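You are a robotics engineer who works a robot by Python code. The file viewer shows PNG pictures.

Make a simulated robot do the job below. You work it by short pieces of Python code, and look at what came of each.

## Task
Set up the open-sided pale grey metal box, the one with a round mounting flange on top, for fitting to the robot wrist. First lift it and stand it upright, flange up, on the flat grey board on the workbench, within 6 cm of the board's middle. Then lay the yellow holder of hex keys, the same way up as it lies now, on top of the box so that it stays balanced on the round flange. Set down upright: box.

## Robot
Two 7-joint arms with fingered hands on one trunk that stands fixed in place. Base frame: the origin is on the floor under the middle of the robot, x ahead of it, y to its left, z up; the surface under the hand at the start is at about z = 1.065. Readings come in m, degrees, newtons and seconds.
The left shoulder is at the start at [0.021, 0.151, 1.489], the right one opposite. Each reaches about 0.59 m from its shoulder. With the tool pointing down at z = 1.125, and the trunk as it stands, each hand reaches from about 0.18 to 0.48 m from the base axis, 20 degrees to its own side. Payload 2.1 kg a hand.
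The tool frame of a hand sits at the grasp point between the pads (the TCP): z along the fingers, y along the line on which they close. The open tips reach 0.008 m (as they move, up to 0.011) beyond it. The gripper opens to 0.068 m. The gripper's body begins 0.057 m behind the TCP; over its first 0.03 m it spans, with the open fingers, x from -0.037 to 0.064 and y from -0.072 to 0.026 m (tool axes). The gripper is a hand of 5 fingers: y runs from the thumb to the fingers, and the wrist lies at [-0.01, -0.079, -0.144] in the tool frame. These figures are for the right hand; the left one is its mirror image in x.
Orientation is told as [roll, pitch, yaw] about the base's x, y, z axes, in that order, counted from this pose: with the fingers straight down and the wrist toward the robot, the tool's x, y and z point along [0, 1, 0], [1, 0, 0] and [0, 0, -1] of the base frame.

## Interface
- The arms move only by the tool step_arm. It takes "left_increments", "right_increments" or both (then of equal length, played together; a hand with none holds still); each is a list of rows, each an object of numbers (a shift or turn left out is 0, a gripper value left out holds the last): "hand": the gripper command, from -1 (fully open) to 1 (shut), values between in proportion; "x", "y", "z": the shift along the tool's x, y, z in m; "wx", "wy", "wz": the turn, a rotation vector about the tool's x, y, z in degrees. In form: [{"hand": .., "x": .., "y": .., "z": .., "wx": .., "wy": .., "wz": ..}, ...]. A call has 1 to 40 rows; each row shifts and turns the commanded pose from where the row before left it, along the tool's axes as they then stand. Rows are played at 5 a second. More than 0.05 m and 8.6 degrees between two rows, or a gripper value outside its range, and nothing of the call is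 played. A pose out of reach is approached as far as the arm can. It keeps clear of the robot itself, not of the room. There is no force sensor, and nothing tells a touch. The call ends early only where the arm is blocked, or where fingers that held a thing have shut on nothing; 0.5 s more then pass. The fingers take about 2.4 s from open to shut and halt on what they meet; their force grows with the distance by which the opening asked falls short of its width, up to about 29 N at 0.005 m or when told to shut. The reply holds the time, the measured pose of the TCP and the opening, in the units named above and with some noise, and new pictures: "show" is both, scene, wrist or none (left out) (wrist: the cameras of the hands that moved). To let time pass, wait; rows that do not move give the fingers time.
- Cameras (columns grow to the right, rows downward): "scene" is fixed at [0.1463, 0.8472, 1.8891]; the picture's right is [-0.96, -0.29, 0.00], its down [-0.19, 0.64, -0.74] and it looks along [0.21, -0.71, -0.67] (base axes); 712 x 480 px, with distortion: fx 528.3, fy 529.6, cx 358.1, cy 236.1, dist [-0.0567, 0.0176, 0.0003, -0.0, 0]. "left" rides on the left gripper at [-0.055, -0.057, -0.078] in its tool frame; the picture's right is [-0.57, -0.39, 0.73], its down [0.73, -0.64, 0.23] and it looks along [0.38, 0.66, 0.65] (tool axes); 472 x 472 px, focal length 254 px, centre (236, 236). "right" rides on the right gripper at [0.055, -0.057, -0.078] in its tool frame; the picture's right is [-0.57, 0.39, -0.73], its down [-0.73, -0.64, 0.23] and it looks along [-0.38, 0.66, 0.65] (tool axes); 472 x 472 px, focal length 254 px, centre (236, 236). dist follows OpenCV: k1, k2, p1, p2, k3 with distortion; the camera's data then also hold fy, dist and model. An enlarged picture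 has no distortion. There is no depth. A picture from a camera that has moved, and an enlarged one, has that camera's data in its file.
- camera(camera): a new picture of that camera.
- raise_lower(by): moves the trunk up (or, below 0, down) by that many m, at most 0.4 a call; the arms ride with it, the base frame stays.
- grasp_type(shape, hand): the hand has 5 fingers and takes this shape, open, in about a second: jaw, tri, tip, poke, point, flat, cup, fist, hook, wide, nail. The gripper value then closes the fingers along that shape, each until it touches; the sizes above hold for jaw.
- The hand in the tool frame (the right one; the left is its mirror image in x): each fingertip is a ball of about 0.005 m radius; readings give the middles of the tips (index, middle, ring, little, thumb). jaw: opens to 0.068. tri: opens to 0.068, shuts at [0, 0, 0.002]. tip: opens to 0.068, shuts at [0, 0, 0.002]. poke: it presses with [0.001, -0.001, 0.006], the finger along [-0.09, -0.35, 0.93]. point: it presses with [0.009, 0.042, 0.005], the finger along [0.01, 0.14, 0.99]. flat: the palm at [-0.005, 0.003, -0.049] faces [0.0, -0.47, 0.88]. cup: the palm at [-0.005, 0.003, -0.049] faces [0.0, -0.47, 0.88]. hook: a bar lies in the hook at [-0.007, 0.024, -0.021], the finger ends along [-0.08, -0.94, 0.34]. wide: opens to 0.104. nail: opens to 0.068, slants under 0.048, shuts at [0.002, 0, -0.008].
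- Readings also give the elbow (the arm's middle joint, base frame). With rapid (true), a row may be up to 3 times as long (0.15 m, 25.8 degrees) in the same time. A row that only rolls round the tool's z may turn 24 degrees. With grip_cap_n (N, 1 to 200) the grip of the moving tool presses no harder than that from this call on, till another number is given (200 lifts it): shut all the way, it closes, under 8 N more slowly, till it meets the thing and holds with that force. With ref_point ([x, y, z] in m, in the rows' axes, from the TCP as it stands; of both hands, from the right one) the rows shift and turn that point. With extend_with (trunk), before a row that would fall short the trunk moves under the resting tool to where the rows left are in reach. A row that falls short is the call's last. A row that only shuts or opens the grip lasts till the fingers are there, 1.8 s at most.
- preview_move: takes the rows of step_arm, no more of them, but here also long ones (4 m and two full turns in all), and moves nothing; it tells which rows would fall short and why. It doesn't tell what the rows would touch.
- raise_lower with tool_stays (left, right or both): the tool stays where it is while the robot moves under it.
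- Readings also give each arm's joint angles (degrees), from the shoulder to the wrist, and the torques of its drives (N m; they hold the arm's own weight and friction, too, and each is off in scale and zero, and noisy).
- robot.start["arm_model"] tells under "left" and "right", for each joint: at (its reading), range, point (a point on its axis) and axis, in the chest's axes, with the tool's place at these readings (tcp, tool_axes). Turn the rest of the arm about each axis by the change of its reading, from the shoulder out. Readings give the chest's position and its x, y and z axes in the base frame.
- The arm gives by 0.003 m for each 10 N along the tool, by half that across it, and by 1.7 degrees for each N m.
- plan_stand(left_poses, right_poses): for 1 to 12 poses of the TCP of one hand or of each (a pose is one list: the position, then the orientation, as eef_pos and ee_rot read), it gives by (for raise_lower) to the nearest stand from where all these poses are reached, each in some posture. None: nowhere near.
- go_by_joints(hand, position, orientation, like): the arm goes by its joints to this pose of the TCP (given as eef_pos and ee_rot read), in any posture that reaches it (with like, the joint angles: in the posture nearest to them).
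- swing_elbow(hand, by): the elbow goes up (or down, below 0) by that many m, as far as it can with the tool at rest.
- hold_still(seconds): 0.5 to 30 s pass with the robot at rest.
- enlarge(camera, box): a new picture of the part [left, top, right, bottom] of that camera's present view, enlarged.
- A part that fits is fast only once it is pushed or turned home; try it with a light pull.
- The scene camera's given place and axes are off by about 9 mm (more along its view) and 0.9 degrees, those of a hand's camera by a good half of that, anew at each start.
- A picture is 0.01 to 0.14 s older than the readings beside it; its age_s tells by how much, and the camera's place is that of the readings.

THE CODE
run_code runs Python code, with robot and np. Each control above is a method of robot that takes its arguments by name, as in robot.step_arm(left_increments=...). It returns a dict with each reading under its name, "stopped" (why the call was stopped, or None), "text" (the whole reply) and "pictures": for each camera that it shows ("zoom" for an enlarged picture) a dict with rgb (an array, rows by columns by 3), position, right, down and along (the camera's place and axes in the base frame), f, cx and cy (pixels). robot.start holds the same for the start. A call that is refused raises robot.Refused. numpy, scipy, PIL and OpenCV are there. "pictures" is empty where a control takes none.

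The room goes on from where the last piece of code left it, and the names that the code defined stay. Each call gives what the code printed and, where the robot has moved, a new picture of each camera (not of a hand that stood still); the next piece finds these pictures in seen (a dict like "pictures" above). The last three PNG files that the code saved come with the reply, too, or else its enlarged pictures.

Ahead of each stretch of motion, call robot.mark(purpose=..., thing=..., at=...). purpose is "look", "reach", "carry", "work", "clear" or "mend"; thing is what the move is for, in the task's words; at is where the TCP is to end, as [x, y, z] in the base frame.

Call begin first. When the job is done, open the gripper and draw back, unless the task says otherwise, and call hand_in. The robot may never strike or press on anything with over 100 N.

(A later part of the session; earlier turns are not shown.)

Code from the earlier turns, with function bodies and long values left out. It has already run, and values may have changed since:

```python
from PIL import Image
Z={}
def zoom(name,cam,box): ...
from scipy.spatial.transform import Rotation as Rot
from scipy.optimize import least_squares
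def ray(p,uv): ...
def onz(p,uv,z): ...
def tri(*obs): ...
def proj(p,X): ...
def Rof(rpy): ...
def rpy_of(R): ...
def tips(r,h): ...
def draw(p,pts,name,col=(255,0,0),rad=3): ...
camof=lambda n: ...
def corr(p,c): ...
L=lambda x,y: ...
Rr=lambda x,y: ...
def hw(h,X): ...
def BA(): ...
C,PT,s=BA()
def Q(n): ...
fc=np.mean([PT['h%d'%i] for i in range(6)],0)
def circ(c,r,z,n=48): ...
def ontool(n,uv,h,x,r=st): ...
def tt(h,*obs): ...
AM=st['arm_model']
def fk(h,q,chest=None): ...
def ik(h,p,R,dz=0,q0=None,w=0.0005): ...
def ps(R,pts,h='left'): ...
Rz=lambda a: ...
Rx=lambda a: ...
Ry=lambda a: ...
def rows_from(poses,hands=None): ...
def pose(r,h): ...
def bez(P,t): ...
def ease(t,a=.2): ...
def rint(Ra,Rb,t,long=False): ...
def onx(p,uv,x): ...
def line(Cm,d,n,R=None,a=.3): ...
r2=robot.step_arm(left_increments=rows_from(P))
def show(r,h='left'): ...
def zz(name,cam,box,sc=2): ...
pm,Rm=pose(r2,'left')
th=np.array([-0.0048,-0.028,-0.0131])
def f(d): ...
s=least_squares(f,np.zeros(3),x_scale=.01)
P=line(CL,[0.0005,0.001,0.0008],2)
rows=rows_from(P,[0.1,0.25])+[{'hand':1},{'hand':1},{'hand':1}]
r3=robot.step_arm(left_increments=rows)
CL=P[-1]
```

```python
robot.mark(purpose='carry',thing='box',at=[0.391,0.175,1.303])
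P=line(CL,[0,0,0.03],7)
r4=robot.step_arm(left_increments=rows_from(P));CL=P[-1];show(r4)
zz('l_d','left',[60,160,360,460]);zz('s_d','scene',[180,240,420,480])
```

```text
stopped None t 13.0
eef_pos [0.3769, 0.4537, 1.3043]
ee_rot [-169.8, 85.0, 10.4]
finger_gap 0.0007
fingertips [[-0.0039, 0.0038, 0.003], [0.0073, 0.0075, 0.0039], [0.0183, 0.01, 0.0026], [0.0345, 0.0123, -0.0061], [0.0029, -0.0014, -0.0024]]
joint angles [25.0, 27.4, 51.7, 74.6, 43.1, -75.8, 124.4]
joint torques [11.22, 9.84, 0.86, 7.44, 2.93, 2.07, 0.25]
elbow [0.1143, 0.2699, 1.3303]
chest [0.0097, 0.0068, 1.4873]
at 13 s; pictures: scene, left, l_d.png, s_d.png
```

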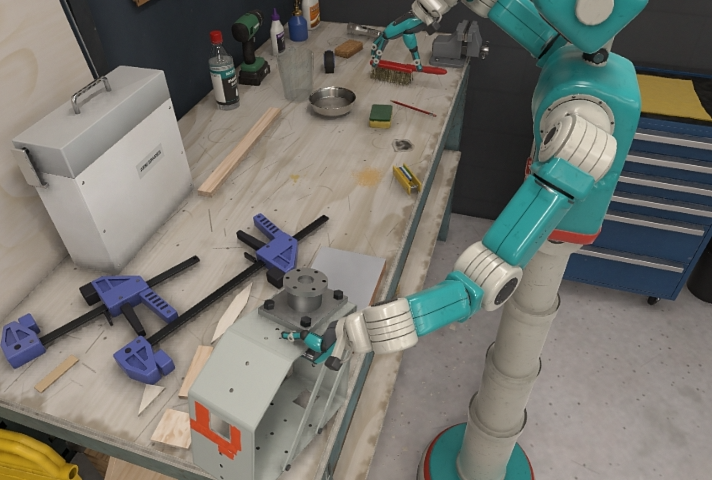

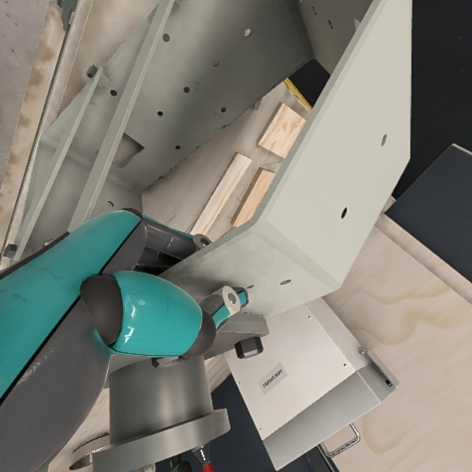

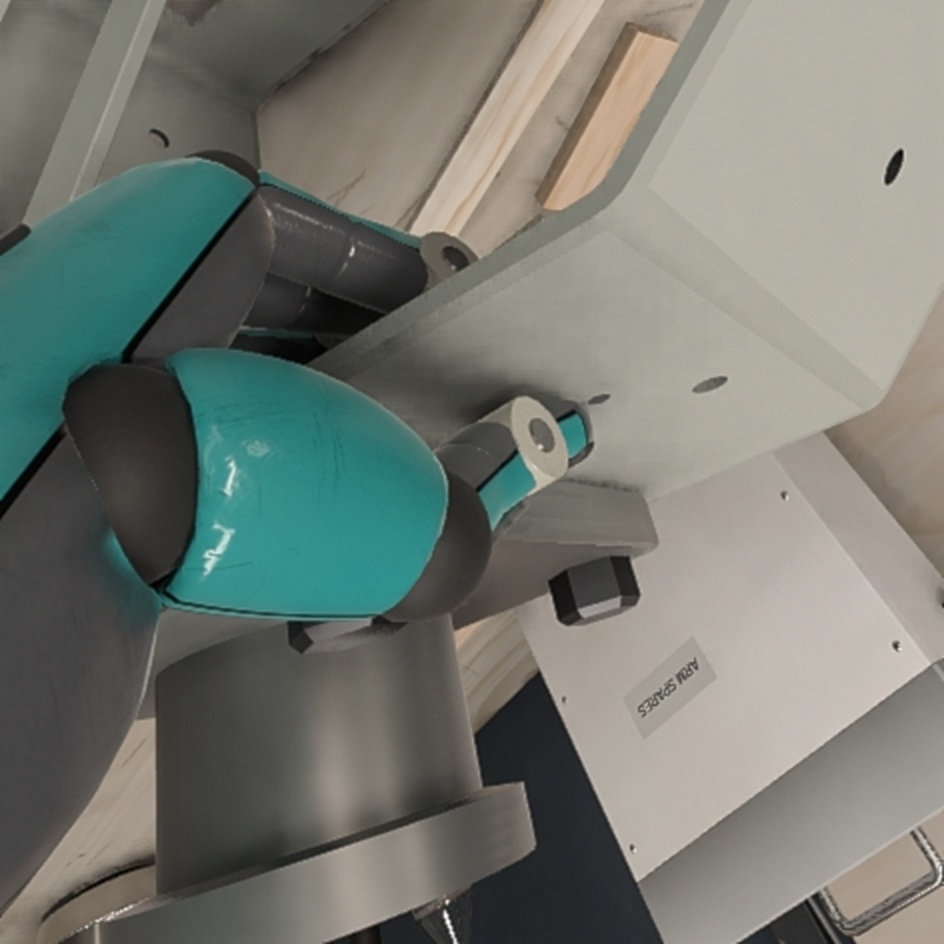

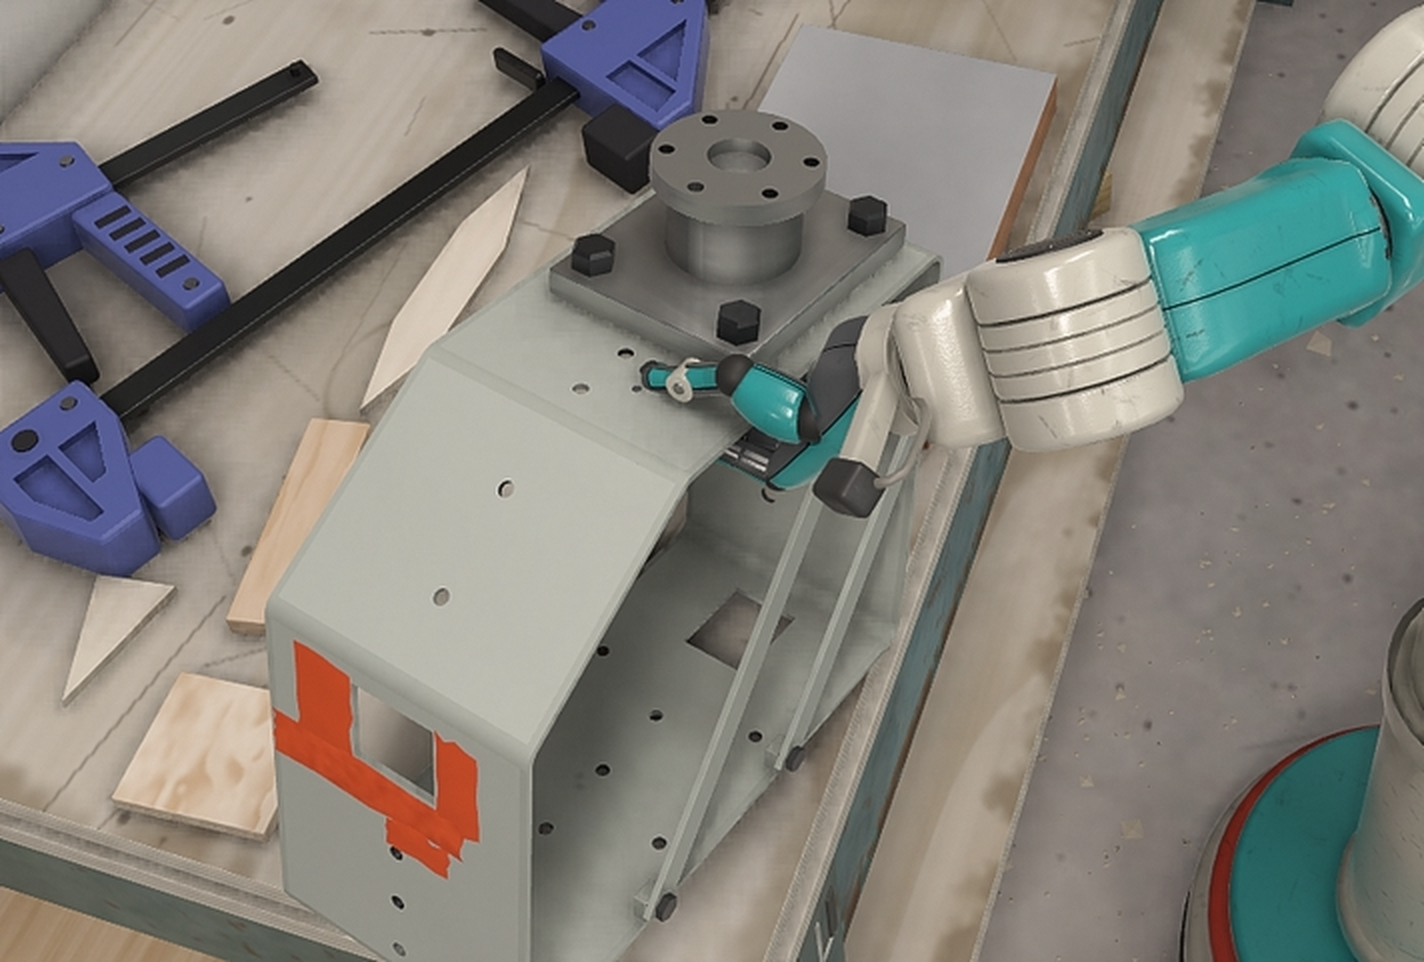

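```python
PT['b_nl']=np.array([0.3564,0.4287,1.296]);PT['b_nr']=np.array([0.3563,0.3441,1.2973]);PT['low1']=np.array([0.3285,0.4953,1.0749]);PT['low2']=np.array([0.3271,0.4099,1.0778])
PT['b_fl']=onz(Q('s_fl'),(198,308),1.2963)
g0=np.array([0.38,0.449,1.2745])
BOT=np.array([[0.333,0.324,1.068],[0.445,0.324,1.068],[0.445,0.565,1.068],[0.333,0.565,1.068]])
def boxpose(n,obs,sc=2,x0=None):
    def f(x):
        R=Rot.from_rotvec(x[3:]).as_matrix()
        return np.concatenate([proj(Q(n),g0+x[:3]+R@(PT[k]-g0))-np.array(uv)/sc for k,uv in obs.items()])
    s=least_squares(f,np.zeros(6) if x0 is None else x0,x_scale=.01);R=Rot.from_rotvec(s.x[3:]).as_matrix()
    print('res',np.abs(s.fun).max(),'grip pt',g0+s.x[:3],'euler',Rot.from_matrix(R).as_euler('xyz',degrees=True));print(g0+s.x[:3]+(BOT-g0)@R.T)
    return g0+s.x[:3],R
gb,Rb=boxpose('s_d',{'h0':(695,187),'h1':(769,193),'h2':(811,162),'h3':(780,125),'h4':(709,119),'h5':(666,149),'hole1':(626,352),'hole2':(581,388),'b_nl':(739,314),'b_nr':(868,209),'b_fl':(593,247),'low1':(667,907),'low2':(796,759)})
def load(r,rref,h='left'):
    q=np.array(r[h+'_joint angles']);p,R,_=fk(h,q);J=np.zeros((6,7))
    for i in range(7):
        dq=np.zeros(7);dq[i]=.01;p2,R2,_=fk(h,q+dq);J[:3,i]=(p2-p)/np.radians(.01);J[3:,i]=Rot.from_matrix(R2@R.T).as_rotvec()/np.radians(.01)
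    dt=np.array(r[h+'_joint torques'])-rref[h+'_joint torques']
    print('Jz',J[2],'dt',dt,'ratio',dt/J[2],'F',np.linalg.lstsq(J[:3].T,dt,rcond=None)[0])
load(r3,r2);load(r4,r2)
```

```text
res 1.2655688541216534 grip pt [0.3827 0.4362 1.2985] euler [ 15.6286   2.0183 -13.9464]
[[0.3136 0.3866 1.0678]
 [0.4222 0.3596 1.0638]
 [0.4804 0.5843 1.1287]
 [0.3718 0.6113 1.1327]]
Jz [ 0.3516  0.2713  0.0485  0.2924  0.1197  0.0753 -0.0083] dt [1.29 1.88 1.22 1.7  0.83 0.55 0.02] ratio [ 3.6688  6.9287 25.1723  5.8142  6.934   7.3024 -2.417 ] F [-3.9866 -0.085   6.075 ]
Jz [ 0.3485  0.269   0.0498  0.2895  0.1137  0.0921 -0.0079] dt [7.32 5.11 1.46 5.14 2.76 1.96 0.22] ratio [ 21.0073  18.9938  29.3422  17.7559  24.2732  21.2884 -27.8334] F [ 2.8218  1.7638 18.9307]
at 13 s; pictures: none, as the robot has not moved
```

```python
P=line(CL,[0,0,0.016],6)
r5=robot.step_arm(left_increments=rows_from(P));CL=P[-1];show(r5);load(r5,r2)
zz('l_e','left',[60,160,360,460]);zz('s_e','scene',[180,240,420,480])
```

```text
stopped None t 14.9
eef_pos [0.3773, 0.4542, 1.3204]
ee_rot [-172.9, 84.8, 7.1]
finger_gap 0.0006
fingertips [[-0.0035, 0.0015, 0.0019], [0.0073, 0.0075, 0.0039], [0.0177, 0.0108, 0.0026], [0.0343, 0.0145, -0.0063], [0.0036, -0.0015, -0.0013]]
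joint angles [26.0, 28.2, 51.4, 77.0, 42.6, -78.4, 127.1]
joint torques [11.98, 9.78, 0.93, 8.23, 3.17, 2.24, 0.37]
elbow [0.115, 0.2712, 1.3315]
chest [0.0106, 0.0083, 1.4882]
Jz [ 0.3481  0.2671  0.0505  0.2861  0.1117  0.097  -0.0081] dt [8.08 5.05 1.53 5.93 3.   2.13 0.34] ratio [ 23.2131  18.9084  30.318   20.7263  26.8599  21.961  -42.1509] F [ 1.9315 -0.1204 21.5694]
at 15 s; pictures: scene, left, l_e.png, s_e.png
```

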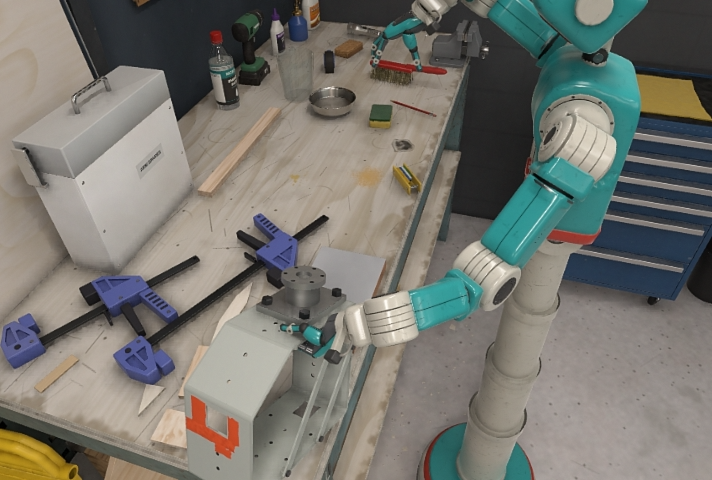

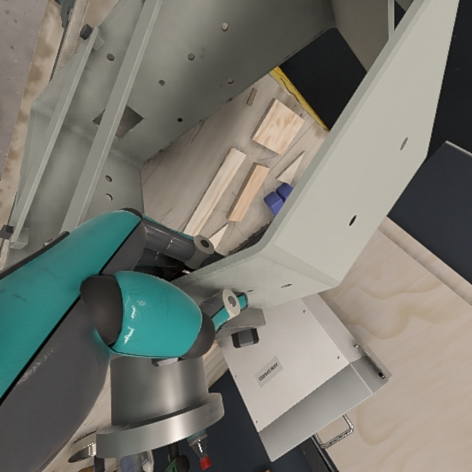

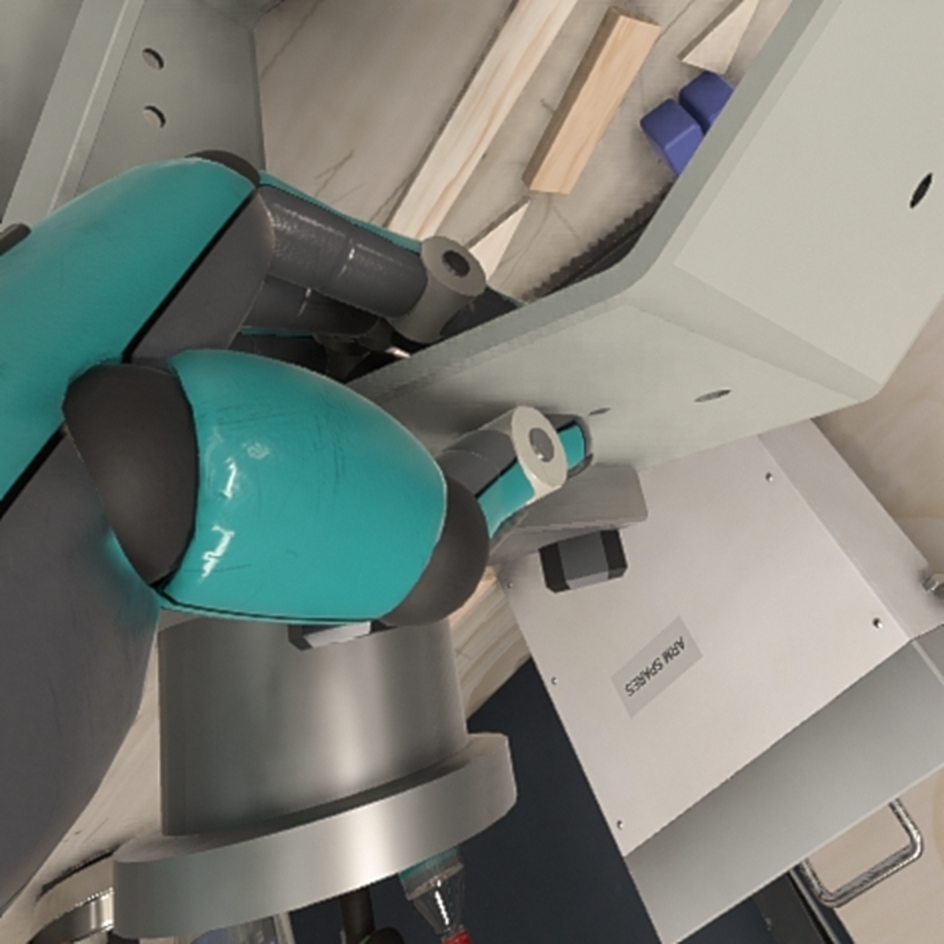

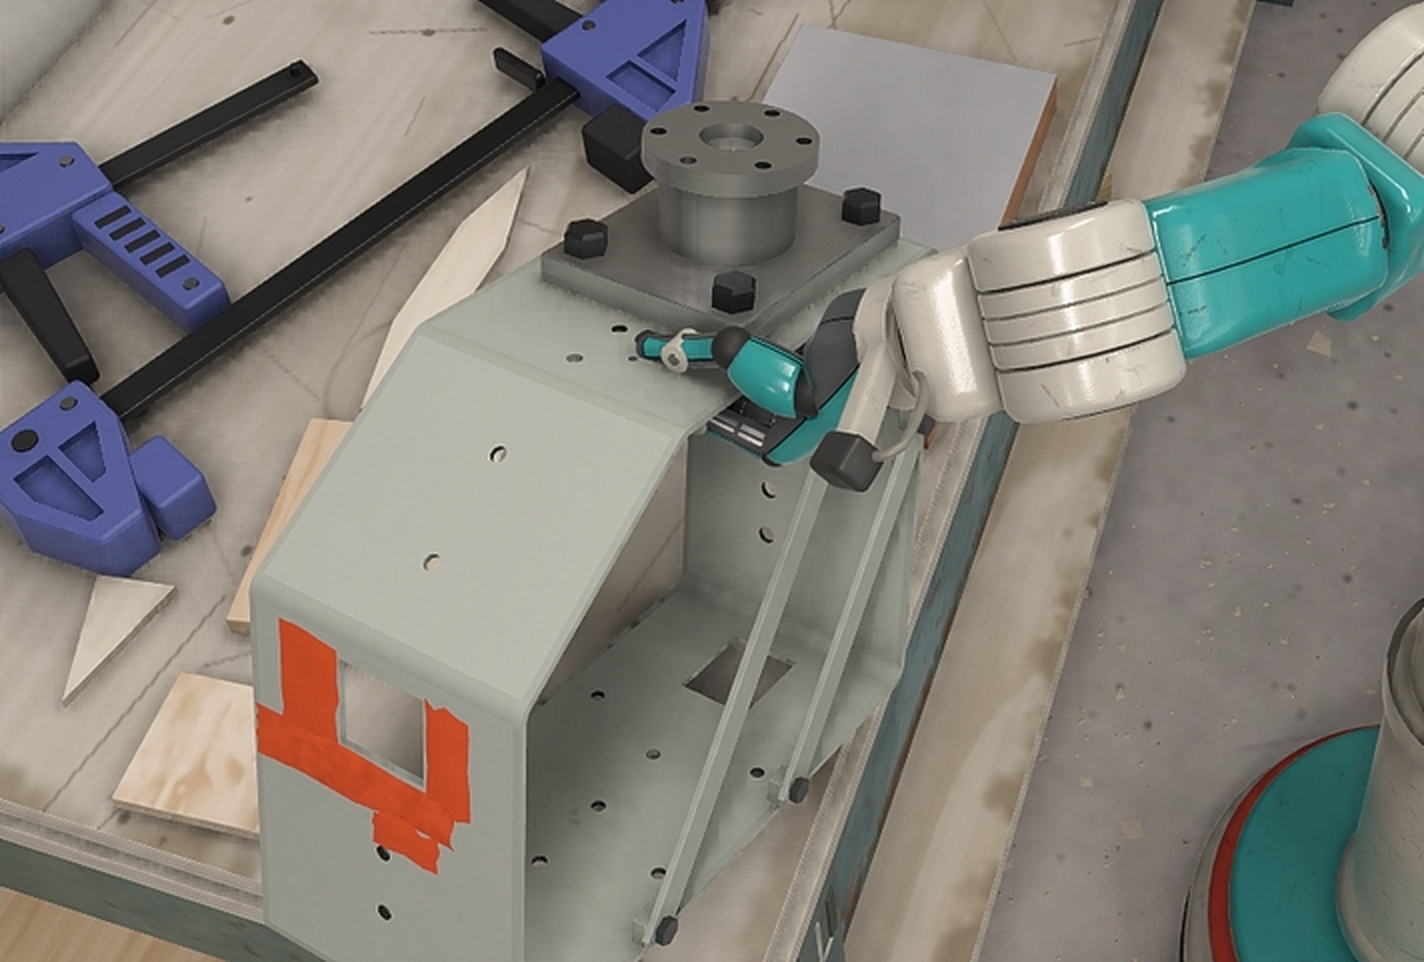

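```python
gb,Rb=boxpose('s_e',{'h0':(688,160),'h1':(763,164.5),'h2':(804,141),'h3':(772,113),'h4':(701,108),'h5':(658,131),'hole1':(619.5,328),'hole2':(574.5,358),'b_nl':(733,282),'b_nr':(861,197),'b_fl':(586,229),'low1':(668,930),'low2':(799,790)})
pm,Rm=pose(r5,'left');print('tips in box frame');print(g0+(tips(r5,'left')+[0.0018,-0.0032,-0.0004]-gb)@Rb)
```

```text
res 1.4274240538853178 grip pt [0.3827 0.437  1.3139] euler [ 21.7477   6.4478 -11.916 ]
[[0.3027 0.4134 1.0826]
 [0.4116 0.3904 1.07  ]
 [0.4676 0.6074 1.1588]
 [0.3587 0.6304 1.1713]]
tips in box frame
[[0.3743 0.4662 1.2721]
 [0.3796 0.4549 1.2709]
 [0.3812 0.4441 1.2716]
 [0.3768 0.4255 1.2734]
 [0.3721 0.4599 1.2772]]
at 15 s; pictures: none, as the robot has not moved
```

```python
P=line(CL,[0,0,0.05],12,a=.4)
r6=robot.step_arm(left_increments=rows_from(P));CL=P[-1];show(r6);load(r6,r2)
zz('s_f','scene',[180,225,420,465])
```

```text
stopped None t 17.7
eef_pos [0.3783, 0.4551, 1.3719]
ee_rot [-179.4, 85.3, 0.8]
finger_gap 0.0006
fingertips [[-0.0045, 0.0002, 0.0019], [0.0073, 0.0075, 0.0039], [0.0183, 0.011, 0.0025], [0.0328, 0.0152, -0.0056], [0.0036, -0.0015, -0.0013]]
joint angles [31.1, 32.3, 48.6, 81.7, 41.0, -86.7, 135.0]
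joint torques [12.01, 10.22, 1.25, 7.68, 2.92, 2.63, 0.35]
elbow [0.126, 0.2833, 1.3491]
chest [0.0108, 0.0081, 1.4882]
Jz [ 0.3487  0.2542  0.0575  0.2717  0.1016  0.1104 -0.0083] dt [8.11 5.49 1.85 5.38 2.75 2.52 0.32] ratio [ 23.2562  21.5957  32.1748  19.801   27.0703  22.8179 -38.5571] F [ 2.1972  1.6619 21.7706]
at 18 s; pictures: scene, left, s_f.png
```

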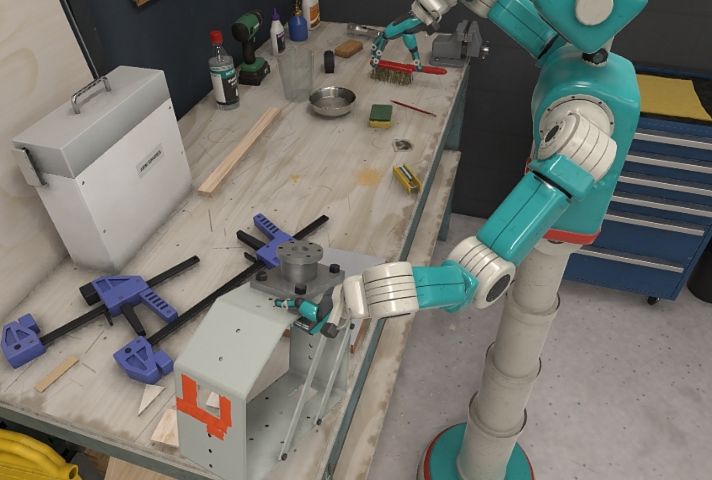

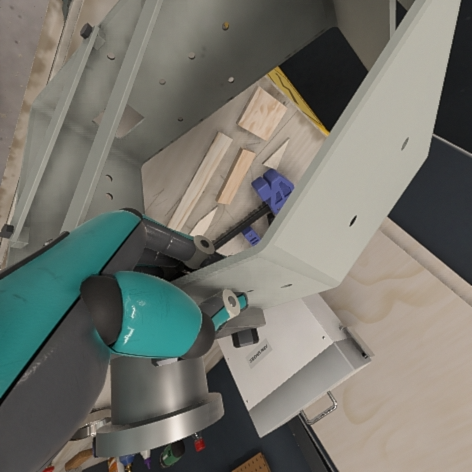

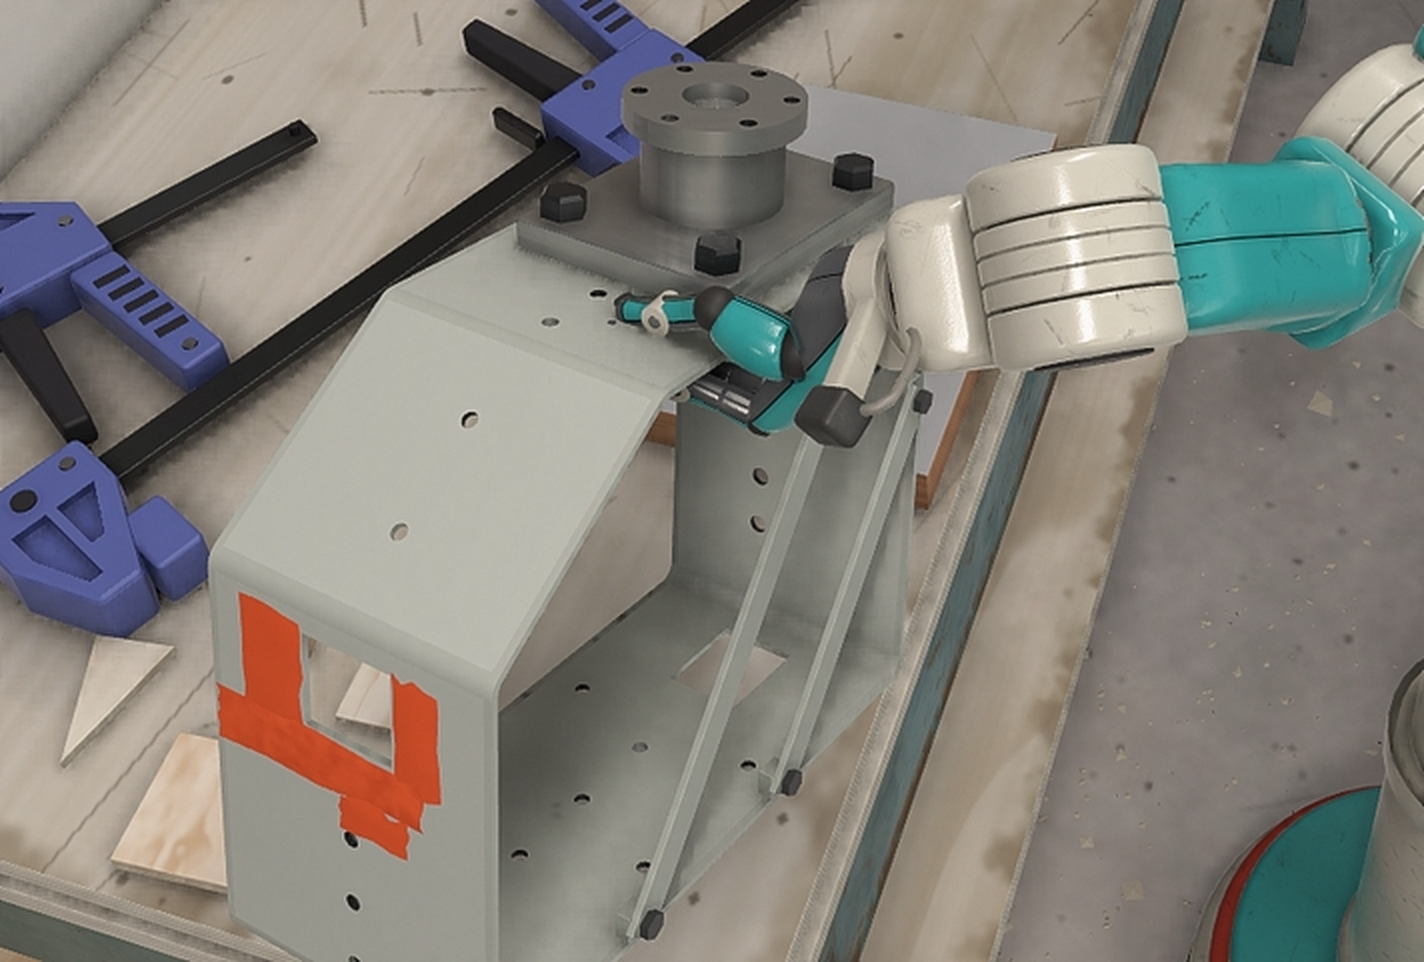

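```python
gb,Rb=boxpose('s_f',{'h0':(670,118),'h1':(749,122.5),'h2':(792,100),'h3':(759,73),'h4':(685,68.5),'h5':(639,90),'hole1':(598,293),'hole2':(550,322),'b_nl':(717,244),'b_nr':(853,162),'b_fl':(562,192),'low1':(654,924),'low2':(792,782)})
pm,Rm=pose(r6,'left');dL=np.array([0.0018,-0.0032,-0.0004]);pt=pm+dL
tb=g0+Rb.T@(pt-gb);print('tcp in box',tb)
eb=Rot.from_matrix(Rb).as_euler('xyz',degrees=True)
def plan(yaw,K):
    R1=Rz(yaw)@Rb;Rf=Rz(yaw+eb[2])
    above=K+[0,0,0.018]+R1@(tb-BOT[1])
    P=line(CL,above-pt,32,Rz(yaw)@CL[1],a=.4)
    off=CL[0]-pt
    D=[(K+rint(R1,Rf,t)@(tb-BOT[1])+off,P[-1][1]) for t in (0,.5,1)]
    D+=[(D[-1][0]+Rz(yaw)@[-0.07,0,0],D[-1][1])]
    print(yaw,above,[d[0]-off for d in D]);print(K+(BOT-BOT[1])@Rf.T)
    print(robot.preview_move(left_increments=rows_from(P+D))['text'])
    q=r6['left_joint angles']
    for i,(p,R) in enumerate(P+D):
        q,e,J=ik('left',p,R,0,q)
        if i%8==0 or i>32: print(i,p,q.round(0),round(e,2),J[3],J[5])
    return P
K=np.array([0.4585,0.058,1.0963])
PC=plan(-eb[2],K);_=plan(5,K-[0.015,0,0])
```

```text
res 1.5998006358366865 grip pt [0.3833 0.4384 1.3653] euler [ 21.1517   6.5688 -11.9554]
[[0.3023 0.4125 1.1345]
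 [0.4112 0.3895 1.1217]
 [0.4675 0.6073 1.2081]
 [0.3586 0.6304 1.2209]]
tcp in box [0.3734 0.4627 1.2751]
11.955398404593742 [0.4152 0.1126 1.3641] [array([0.4152, 0.1126, 1.3461]), array([0.4006, 0.1567, 1.329 ]), array([0.3869, 0.1967, 1.3034]), array([0.3184, 0.1822, 1.3034])]
[[0.3465 0.058  1.0963]
 [0.4585 0.058  1.0963]
 [0.4585 0.299  1.0963]
 [0.3465 0.299  1.0963]]
left hand would fall short: row 23, 24, 25, 26, 27, 28, 29, 30, 31, 32, 33, 34, 35, 36 (row 23: the arm would meet the robot's body; short by 0.014 m and 0.0 degrees; another posture of the arm reaches the last pose; with extend_with the robot looks for a place from which the rows are in reach)
left fingertips at the last pose, as now bent (base frame): [[0.317, 0.187, 1.302], [0.322, 0.176, 1.296], [0.322, 0.165, 1.292], [0.318, 0.149, 1.287], [0.315, 0.178, 1.305]]
0 [0.3791 0.454  1.3698] [ 34.  34.  47.  75.  41. -84. 133.] 0.0 [0.1293 0.2869 1.3548] [0.2289 0.4442 1.4362]
8 [0.3837 0.4098 1.3688] [ 29.  25.  45.  92.  36. -86. 141.] 0.0 [0.1293 0.2571 1.3299] [0.2338 0.3959 1.4352]
16 [0.3966 0.2844 1.3661] [ 23.   2.  29. 119.  13. -86. 160.] 0.0 [0.126  0.1706 1.2964] [0.2483 0.2589 1.4325]
24 [0.4096 0.1589 1.3633] [ 19. -20.   6. 121. -21. -78. 172.] 0.0 [0.1121 0.0763 1.3024] [0.2636 0.1221 1.4298]
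32 [0.4142 0.1147 1.3624] [ 19. -23.   2. 119. -24. -77. 172.] 2.85 [0.1094 0.0654 1.3058] [0.2655 0.1015 1.4308]
33 [0.4142 0.1147 1.3444] [ 16. -23.   3. 118. -23. -72. 172.] 2.96 [0.0996 0.0658 1.3011] [0.2656 0.1028 1.4123]
34 [0.3996 0.1588 1.3273] [ 11. -23.   7. 120. -21. -68. 172.] 0.09 [0.0847 0.0674 1.2949] [0.2546 0.1189 1.3938]
35 [0.3859 0.1988 1.3017] [  7. -16.  13. 121. -10. -65. 170.] 0.0 [0.0688 0.094  1.2812] [0.241  0.158  1.3681]
36 [0.3174 0.1843 1.3017] [-12. -21.   8. 140. -10. -65. 168.] 0.0 [0.0011 0.0764 1.2821] [0.1725 0.1435 1.3681]
5 [0.4071 0.1175 1.3641] [array([0.4071, 0.1175, 1.3461]), array([0.398, 0.163, 1.329]), array([0.3892, 0.2043, 1.3034]), array([0.3195, 0.1982, 1.3034])]
[[0.3323 0.0716 1.0963]
 [0.4435 0.058  1.0963]
 [0.4727 0.2972 1.0963]
 [0.3615 0.3108 1.0963]]
left hand would fall short: row 25, 26, 27, 28, 29, 30, 31, 32, 33, 34, 35, 36 (row 25: the arm would meet the robot's body; short by 0.009 m and 0.0 degrees; another posture of the arm reaches the last pose; with extend_with the robot looks for a place from which the rows are in reach)
left fingertips at the last pose, as now bent (base frame): [[0.319, 0.203, 1.302], [0.322, 0.192, 1.296], [0.322, 0.181, 1.292], [0.315, 0.165, 1.287], [0.316, 0.195, 1.304]]
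0 [0.3791 0.454  1.3698] [ 34.  34.  47.  75.  41. -84. 133.] 0.0 [0.1293 0.2869 1.3548] [0.2289 0.4442 1.4362]
8 [0.3826 0.4105 1.3688] [ 29.  25.  46.  91.  37. -86. 141.] 0.0 [0.1286 0.259  1.3308] [0.2325 0.3989 1.4352]
16 [0.3926 0.2868 1.3661] [ 23.   4.  31. 118.  19. -88. 157.] 0.0 [0.1235 0.1787 1.2961] [0.243  0.2704 1.4325]
24 [0.4026 0.1631 1.3633] [ 18. -15.   7. 125. -10. -82. 169.] 0.0 [0.1091 0.0969 1.2941] [0.2535 0.1419 1.4298]
32 [0.4061 0.1196 1.3624] [ 16. -23.  -0. 122. -22. -77. 172.] 0.0 [0.1015 0.0655 1.3021] [0.2573 0.0967 1.4288]
33 [0.4061 0.1196 1.3444] [ 13. -23.   0. 120. -21. -73. 172.] 0.0 [0.0912 0.0652 1.2981] [0.2573 0.0967 1.4108]
34 [0.397  0.1651 1.3273] [ 11. -16.   8. 123.  -9. -72. 168.] 0.0 [0.0834 0.0939 1.2852] [0.2482 0.1422 1.3937]
35 [0.3882 0.2064 1.3017] [  7.  -9.  15. 121.   3. -68. 165.] 0.0 [0.0693 0.1218 1.2758] [0.2394 0.1835 1.3681]
36 [0.3185 0.2003 1.3017] [-11. -12.  15. 140.   6. -69. 164.] 0.0 [0.0033 0.1102 1.2728] [0.1697 0.1774 1.3681]
at 18 s; pictures: scene
```

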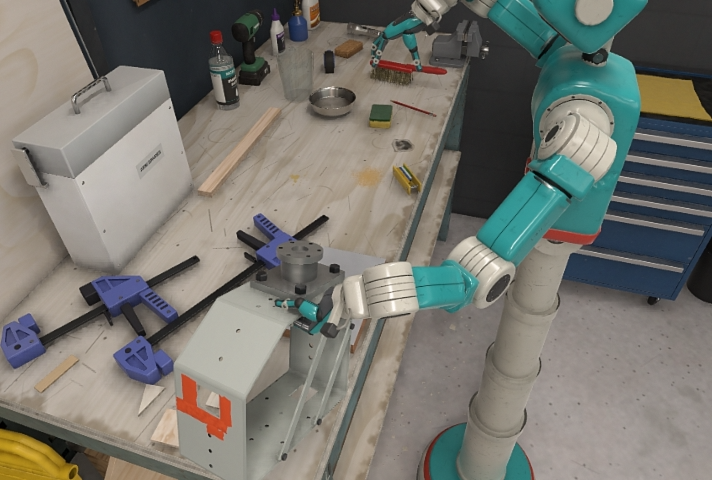

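```python
bc=BOT.mean(0)
def plan(yaw,cy,cx=0.4025,roll=0,n=32,verbose=False):
    R1=Rz(yaw)@Rx(roll/3)@Rb;Rf=Rz(yaw+eb[2]);K=np.array([cx,cy,1.0963])+Rf@(BOT[1]-bc)
    above=K+[0,0,0.016]+R1@(tb-BOT[1])
    P=line(CL,above-pt,n,Rz(yaw)@Rx(roll)@CL[1],a=.4)
    off=CL[0]-pt
    D=[(K+rint(R1,Rf,t)@(tb-BOT[1])+off,Rz(yaw)@Rx(roll*(1-t))@CL[1]) for t in (0,.5,1)]
    D+=[(D[-1][0]+Rf@[-0.06,0,0],D[-1][1])]
    t=robot.preview_move(left_increments=rows_from(P+D))['text'].split('\n')[0]
    print(yaw,cy,roll,above,t[:190])
    return P,K
for yaw,cy,roll in [(0,.18,0),(0,.2,0),(-5,.18,0),(-5,.2,0),(0,.18,8),(0,.2,8),(5,.19,8),(0,.18,15),(6,.18,15),(12,.18,15)]: plan(yaw,cy,roll=roll)
```

```text
0 0.18 0 [0.4012 0.1129 1.3621] left hand would fall short: row 25, 26, 27, 28, 29, 30, 31, 32, 33, 34 (row 25: the arm would meet the robot's body; short by 0.009 m and 0.0 degrees; another posture of the arm reaches the 
0 0.2 0 [0.4012 0.1329 1.3621] left hand would fall short: row 27, 28, 29, 30, 31, 32, 33 (row 27: the arm would meet the robot's body; short by 0.006 m and 0.0 degrees; another posture of the arm reaches the last pose; w
-5 0.18 0 [0.3954 0.1133 1.3621] left hand would fall short: row 28, 29, 30, 31, 32, 33 (row 28: the arm would meet the robot's body; short by 0.008 m and 0.0 degrees; another posture of the arm reaches the last pose; with 
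-5 0.2 0 [0.3954 0.1333 1.3621] every row is in reach
0 0.18 8 [0.4012 0.1012 1.3647] left hand would fall short: row 25, 26, 27, 28, 29, 30, 31, 32, 33, 34 (row 25: the arm would meet the robot's body; short by 0.004 m and 0.0 degrees; another posture of the arm reaches the 
0 0.2 8 [0.4012 0.1212 1.3647] left hand would fall short: row 28, 29, 30, 31, 32, 33 (row 28: the arm would meet the robot's body; short by 0.006 m and 0.0 degrees; another posture of the arm reaches the last pose; with 
5 0.19 8 [0.4081 0.1114 1.3647] left hand would fall short: row 25, 26, 27, 28, 29, 30, 31, 32, 33, 34, 35, 36 (row 25: the arm would meet the robot's body; short by 0.01 m and 0.0 degrees; another posture of the arm reach
0 0.18 15 [0.4012 0.0909 1.3666] left hand would fall short: row 26, 27, 28, 29, 30, 31, 32, 33, 34 (row 26: the arm would meet the robot's body; short by 0.006 m and 0.0 degrees; another posture of the arm reaches the last
6 0.18 15 [0.4105 0.0913 1.3666] left hand would fall short: row 24, 25, 26, 27, 28, 29, 30, 31, 32, 33, 34, 35, 36 (row 24: the arm would meet the robot's body; short by 0.013 m and 1.0 degrees; another posture of the arm 
12 0.18 15 [0.4198 0.0926 1.3666] left hand would fall short: row 23, 24, 25, 26, 27, 28, 29, 30, 31, 32, 33, 34, 35, 36 (row 23: the arm would meet the robot's body; short by 0.01 m and 1.0 degrees; another posture of the a
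at 18 s; pictures: scene
```

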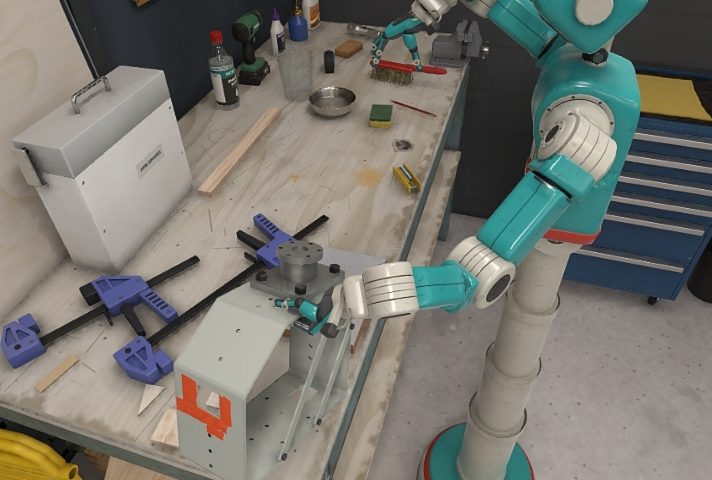

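```python
def ik7(p,R,dz,j7,q0):
    m=AM['left'];lo,hi=np.array(m['range']).T;ch=np.array(r6['chest position'])+[0,0,dz]
    def f(q):
        a,b,_=fk('left',list(q)+[j7],ch)
        return np.concatenate([(a-p)*100,Rot.from_matrix(b@R.T).as_rotvec()*30])
    s=least_squares(f,np.array(q0[:6],float));q=np.array(list(s.x)+[j7])
    return q.round(0),round(np.linalg.norm(s.fun),2),fk('left',q,ch)[2][3]-ch
q0=[15,0,10,122,5,-75]
print('boundaries')
for yaw,p in [(0,[0.398,0.162,1.363]),(-5,[0.395,0.133,1.362]),(9.5,[0.407,0.19,1.364])]:
    for j7 in(160,170):print(yaw,p,ik7(np.array(p),Rz(yaw)@CL[1],0,j7,q0))
for yaw in (0,6,12):
  for dz in (-.15,-.1,-.05,0,.05,.1,.15):
    print(yaw,dz,ik7(np.array([0.401+yaw*.0012,0.116,1.362]),Rz(yaw)@CL[1],dz,168,q0))
for yaw in (0,6,12): print(yaw,ps(Rz(yaw)@CL[1],[[0.401+yaw*.0012,0.116,1.362],[0.401+yaw*.0012,0.116,1.345],[0.387,0.2,1.303],[0.32,0.195,1.303]]))
```

```text
boundaries
0 [0.398, 0.162, 1.363] (array([ 16., -20.,  10., 128.,  -7., -84., 160.]), np.float64(0.0), array([ 0.0977,  0.0795, -0.1919]))
0 [0.398, 0.162, 1.363] (array([ 15., -10.,   5., 128.,  -4., -85., 170.]), np.float64(0.0), array([ 0.0958,  0.1114, -0.2013]))
-5 [0.395, 0.133, 1.362] (array([ 14., -20.,   6., 129.,  -6., -84., 160.]), np.float64(0.0), array([ 0.0901,  0.0754, -0.1935]))
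-5 [0.395, 0.133, 1.362] (array([ 14., -11.,   0., 129.,  -3., -85., 170.]), np.float64(0.0), array([ 0.0906,  0.1075, -0.2025]))
9.5 [0.407, 0.19, 1.364] (array([ 21., -24.,  16., 124., -16., -79., 160.]), np.float64(0.0), array([ 0.1101,  0.064 , -0.1797]))
9.5 [0.407, 0.19, 1.364] (array([ 19., -15.,   9., 124., -14., -81., 170.]), np.float64(0.0), array([ 0.107 ,  0.095 , -0.1927]))
0 -0.15 (array([  52.,  -22.,   -1.,  123.,  -24., -114.,  168.]), np.float64(0.0), array([ 0.1914,  0.0678, -0.1048]))
0 -0.1 (array([  38.,  -22.,   -2.,  127.,  -22., -105.,  168.]), np.float64(0.0), array([ 0.16  ,  0.0656, -0.1437]))
0 -0.05 (array([ 25., -22.,  -2., 128., -20., -93., 168.]), np.float64(0.0), array([ 0.123 ,  0.0643, -0.1724]))
0 0 (array([ 14., -22.,  -1., 126., -17., -80., 168.]), np.float64(0.0), array([ 0.0877,  0.0649, -0.1902]))
0 0.05 (array([  6., -22.,   0., 120., -14., -66., 168.]), np.float64(0.0), array([ 0.0602,  0.0678, -0.1996]))
0 0.1 (array([  1., -20.,   3., 111., -11., -52., 168.]), np.float64(0.0), array([ 0.0434,  0.0728, -0.2045]))
0 0.15 (array([ -1., -19.,   5.,  99.,  -9., -39., 168.]), np.float64(0.0), array([ 0.0377,  0.0795, -0.2076]))
6 -0.15 (array([  52.,  -27.,    0.,  119.,  -34., -108.,  168.]), np.float64(0.0), array([ 0.1843,  0.0482, -0.0993]))
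6 -0.1 (array([ 38., -29.,  -1., 123., -33., -99., 168.]), np.float64(0.0), array([ 0.1539,  0.0435, -0.135 ]))
6 -0.05 (array([ 25., -30.,  -1., 124., -30., -87., 168.]), np.float64(0.0), array([ 0.1195,  0.0395, -0.1603]))
6 0 (array([ 15., -30.,   1., 122., -27., -74., 168.]), np.float64(0.0), array([ 0.0882,  0.0377, -0.1756]))
6 0.05 (array([  8., -30.,   4., 116., -24., -60., 168.]), np.float64(0.0), array([ 0.065 ,  0.0388, -0.1841]))
6 0.1 (array([  4., -30.,   7., 107., -20., -47., 168.]), np.float64(0.0), array([ 0.052 ,  0.0428, -0.1894]))
6 0.15 (array([  3., -28.,  12.,  95., -18., -34., 168.]), np.float64(0.0), array([ 0.0492,  0.0495, -0.1935]))
12 -0.15 (array([  53.,  -35.,    4.,  114.,  -45., -100.,  168.]), np.float64(0.0), array([ 0.1737,  0.0239, -0.0888]))
12 -0.1 (array([ 39., -37.,   2., 118., -44., -90., 168.]), np.float64(0.0), array([ 0.1452,  0.0174, -0.1201]))
12 -0.05 (array([ 27., -39.,   3., 119., -41., -78., 168.]), np.float64(0.0), array([ 0.1147,  0.0118, -0.141 ]))
12 0 (array([ 17., -40.,   6., 117., -37., -65., 168.]), np.float64(0.0), array([ 0.089 ,  0.009 , -0.1535]))
12 0.05 (array([ 11., -40.,  10., 111., -34., -53., 168.]), np.float64(0.0), array([ 0.0717,  0.0098, -0.1612]))
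12 0.1 (array([  8., -40.,  15., 102., -30., -40., 168.]), np.float64(0.0), array([ 0.0637,  0.014 , -0.1673]))
12 0.15 (array([  9., -38.,  22.,  91., -28., -28., 168.]), np.float64(0.0), array([ 0.0651,  0.0219, -0.1729]))
0 by: 0.0
6 by: 0.0
12 by: 0.0
at 18 s; pictures: scene
```

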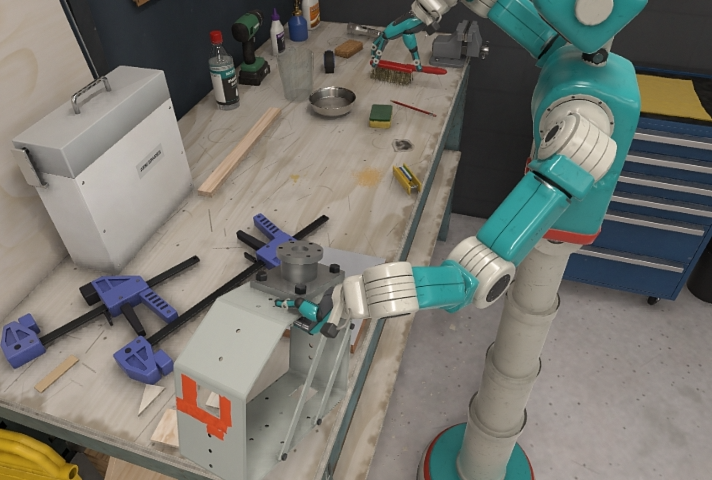

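```python
def plan2(y0,y1,Ky,n=32,cx=0.4025):
    R1=Rz(y0)@Rb;Rf=Rz(y1+eb[2]);K=np.array([cx,0,1.0963])+Rf@(BOT[1]-bc);K[1]=Ky
    above=K+[0,0,0.016]+R1@(tb-BOT[1])
    P=line(CL,above-pt,n,Rz(y0)@CL[1],a=.4)
    off=CL[0]-pt
    D=[(K+rint(R1,Rf,t)@(tb-BOT[1])+off,Rz(y0+(y1-y0)*t)@CL[1]) for t in (0,.25,.5,.75,1)]
    D+=[(D[-1][0]+[-0.03,0.008,0],D[-1][1]),(D[-1][0]+[-0.065,0.02,0],D[-1][1])]
    t=robot.preview_move(left_increments=rows_from(P+D))['text'].split('\n')[0]
    print(y0,y1,'K',K,'above',above,'end',D[4][0]-off,'centre',K-Rf@(BOT[1]-bc),t[:150])
    return P,K
for a in [(-7,0,.06),(-7,4,.06),(-7,8,.06),(-7,4,.068),(-7,8,.068),(-7,12,.072),(-5,6,.068)]: plan2(*a)
```

```text
-7 0 K [0.4323 0.06   1.0963] above [0.4091 0.1257 1.3621] end [0.391  0.2105 1.3034] centre [0.4025 0.1895 1.0963] every row is in reach
-7 4 K [0.4413 0.06   1.0963] above [0.418  0.1257 1.3621] end [0.3895 0.2073 1.3034] centre [0.4025 0.1871 1.0963] every row is in reach
-7 8 K [0.4501 0.06   1.0963] above [0.4268 0.1257 1.3621] end [0.3882 0.2033 1.3034] centre [0.4025 0.1841 1.0963] left hand would fall short: row 37 (row 37: the arm would meet the robot's body; short by 0.005 m and 1.0 degrees; another posture of the arm reaches 
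-7 4 K [0.4413 0.068  1.0963] above [0.418  0.1337 1.3621] end [0.3895 0.2153 1.3034] centre [0.4025 0.1951 1.0963] every row is in reach
-7 8 K [0.4501 0.068  1.0963] above [0.4268 0.1337 1.3621] end [0.3882 0.2113 1.3034] centre [0.4025 0.1921 1.0963] every row is in reach
-7 12 K [0.4586 0.072  1.0963] above [0.4353 0.1377 1.3621] end [0.3869 0.2106 1.3034] centre [0.4025 0.1925 1.0963] left hand would fall short: row 36, 37 (row 36: the arm would meet the robot's body; short by 0.011 m and 2.0 degrees; another posture of the arm reac
-5 6 K [0.4457 0.068  1.0963] above [0.4202 0.1329 1.3621] end [0.3888 0.2134 1.3034] centre [0.4025 0.1937 1.0963] every row is in reach
at 18 s; pictures: scene
```

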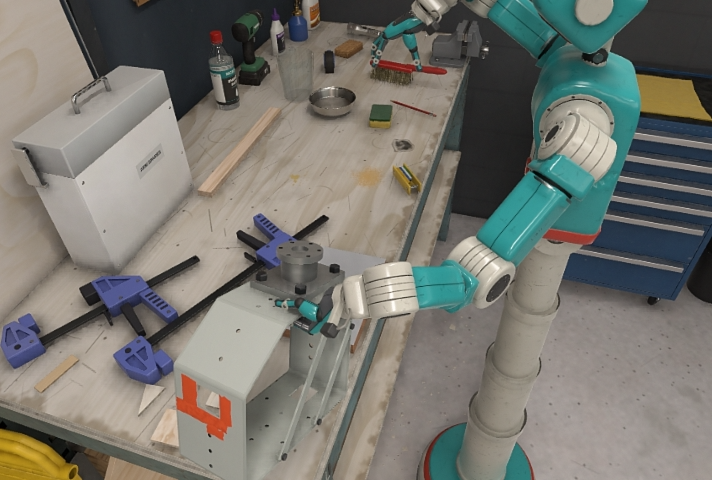

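```python
P,K=plan2(-7,5,.062,n=30)
robot.mark(purpose='carry',thing='box',at=[0.389,0.209,1.303])
r7=robot.step_arm(left_increments=rows_from(P));CL=P[-1];show(r7)
zz('s_g','scene',[210,120,450,360])
```

```text
-7 5 K [0.4435 0.062  1.0963] above [0.4202 0.1277 1.3621] end [0.3892 0.2083 1.3034] centre [0.4025 0.1884 1.0963] every row is in reach
stopped None t 24.9
eef_pos [0.4183, 0.1279, 1.3608]
ee_rot [-179.9, 85.0, -6.7]
finger_gap 0.0006
fingertips [[-0.0045, 0.0002, 0.0019], [0.0073, 0.0075, 0.0039], [0.0183, 0.011, 0.0025], [0.0328, 0.0152, -0.0056], [0.0036, -0.0015, -0.0013]]
joint angles [17.8, -6.0, -0.8, 123.0, 0.6, -82.7, 172.9]
joint torques [12.66, -2.03, -1.21, 8.62, 0.73, 3.91, 0.39]
elbow [0.1104, 0.1253, 1.2908]
chest [0.0112, 0.0008, 1.4892]
at 25 s; pictures: scene, left, s_g.png
```

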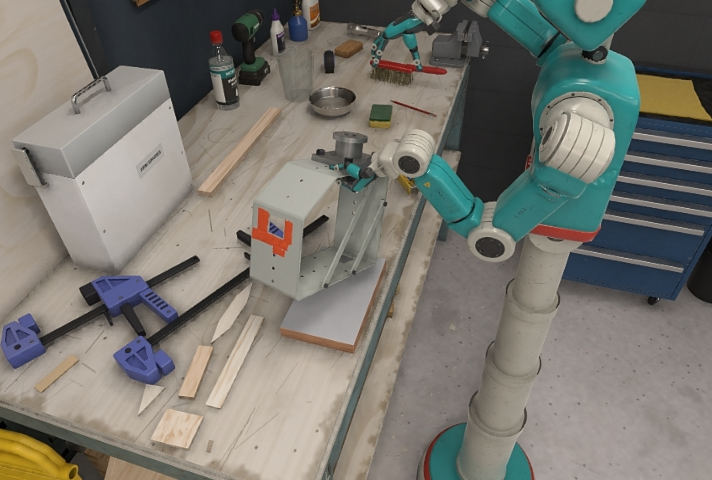

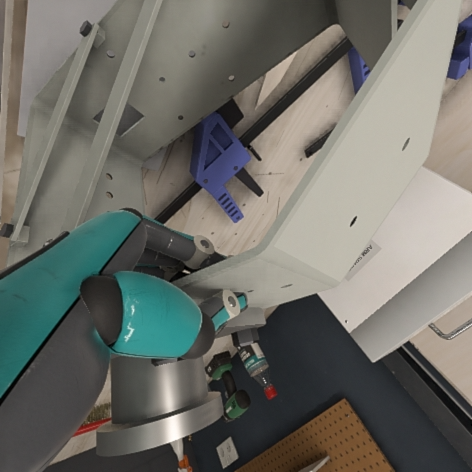

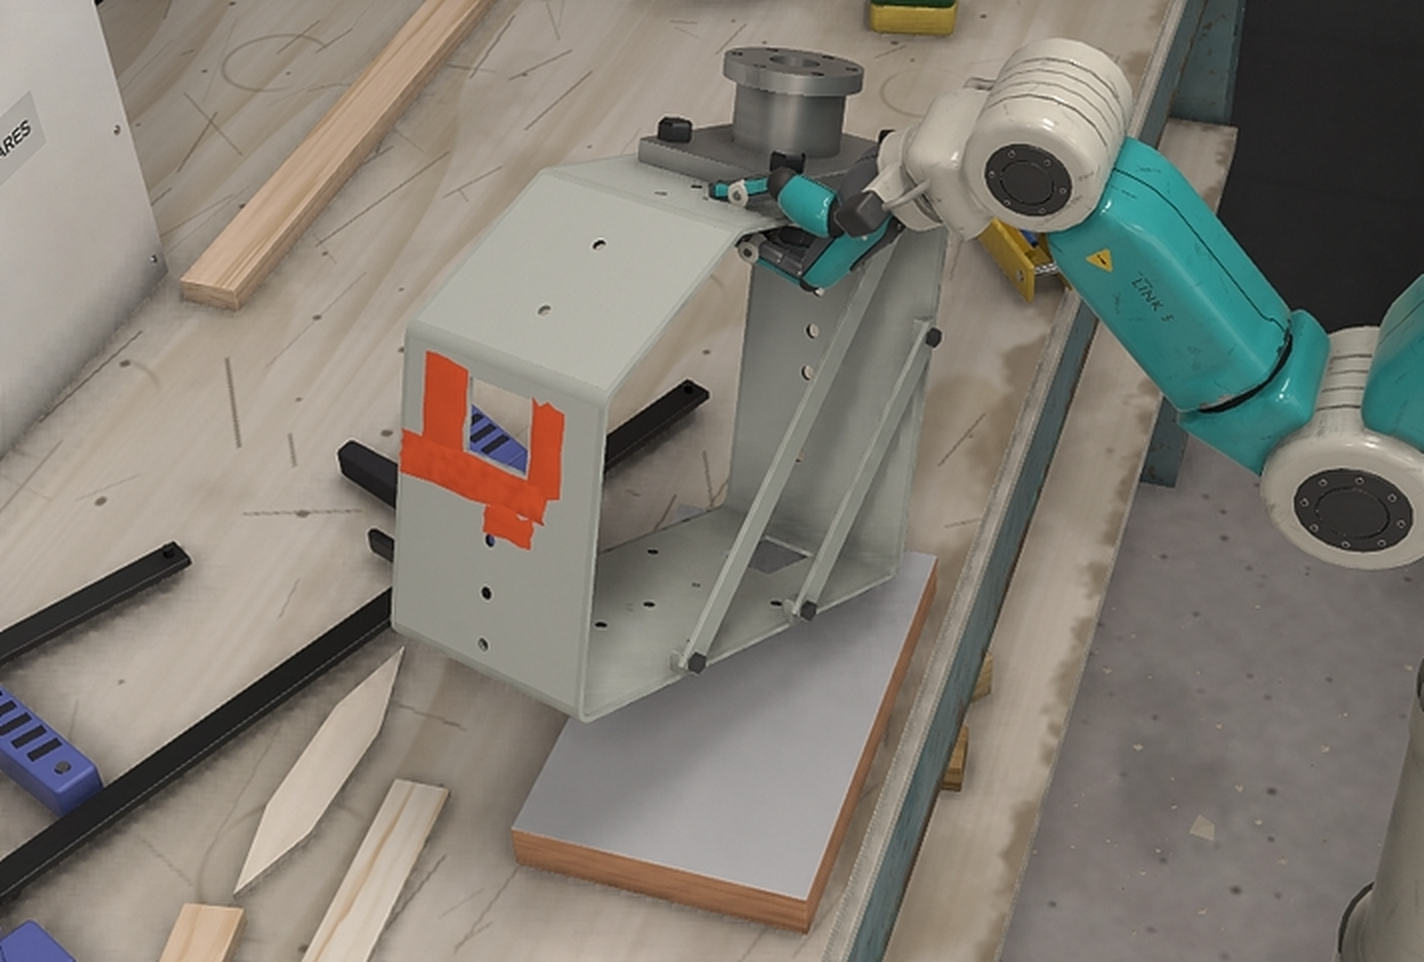

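```python
PT['up2']=np.array([0.3281,0.3297,1.2004]);PT['fc']=fc
def boxcam(n,g,R):
    q=Q(n);q['position']=g0+R.T@(q['position']-g)
    for a in('right','down','along'):q[a]=R.T@q[a]
    return q
PT['hole3'],e=tri((Q('s_box'),(277.5,304)),(Q('l_tip'),(621/2,580/2)),(boxcam('s_f',gb,Rb),(469/2,420/2)));print(PT['hole3'],e)
PT['hole4'],e=tri((Q('s_box'),(262.5,363)),(Q('l_tip'),(613/2,628/2)),(boxcam('s_f',gb,Rb),(399/2,532/2)));print(PT['hole4'],e)
gb,Rb=boxpose('s_g',{'fc':(793,61),'hole1':(697,186),'hole2':(661,193),'hole3':(599,244),'hole4':(544,310),'b_fl':(674,121),'low1':(697,662),'low2':(809,610),'up2':(934,337)},x0=np.array([0.04,-0.33,0.08,0.37,0.1,-0.3]))
pm,Rm=pose(r7,'left');pt=gb+Rb@(tb-g0);print('tcp by box',pt,pm)
print(onz(Q('s_g'),(512/2,828/2),1.0963),onz(Q('s_g'),(808/2,899/2),1.0963),onz(Q('s_g'),(937/2,557/2),1.0963))
```

```text
[0.3899 0.5143 1.2574] [0.0003, 0.0002, 0.0002]
[0.3899 0.546  1.2335] [0.0003, 0.0002, 0.0001]
res 1.0235104041325371 grip pt [0.4208 0.1148 1.359 ] euler [ 21.7777   6.6503 -18.5118]
[[0.3378 0.1009 1.1279]
 [0.4433 0.0656 1.1149]
 [0.5242 0.2746 1.2037]
 [0.4187 0.3099 1.2167]]
tcp by box [0.4191 0.1285 1.3653] [0.4183 0.1279 1.3608]
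[0.4765 0.2857 1.0963] [0.3286 0.2852 1.0963] [0.3287 0.0485 1.0963]
at 25 s; pictures: none, as the robot has not moved
```

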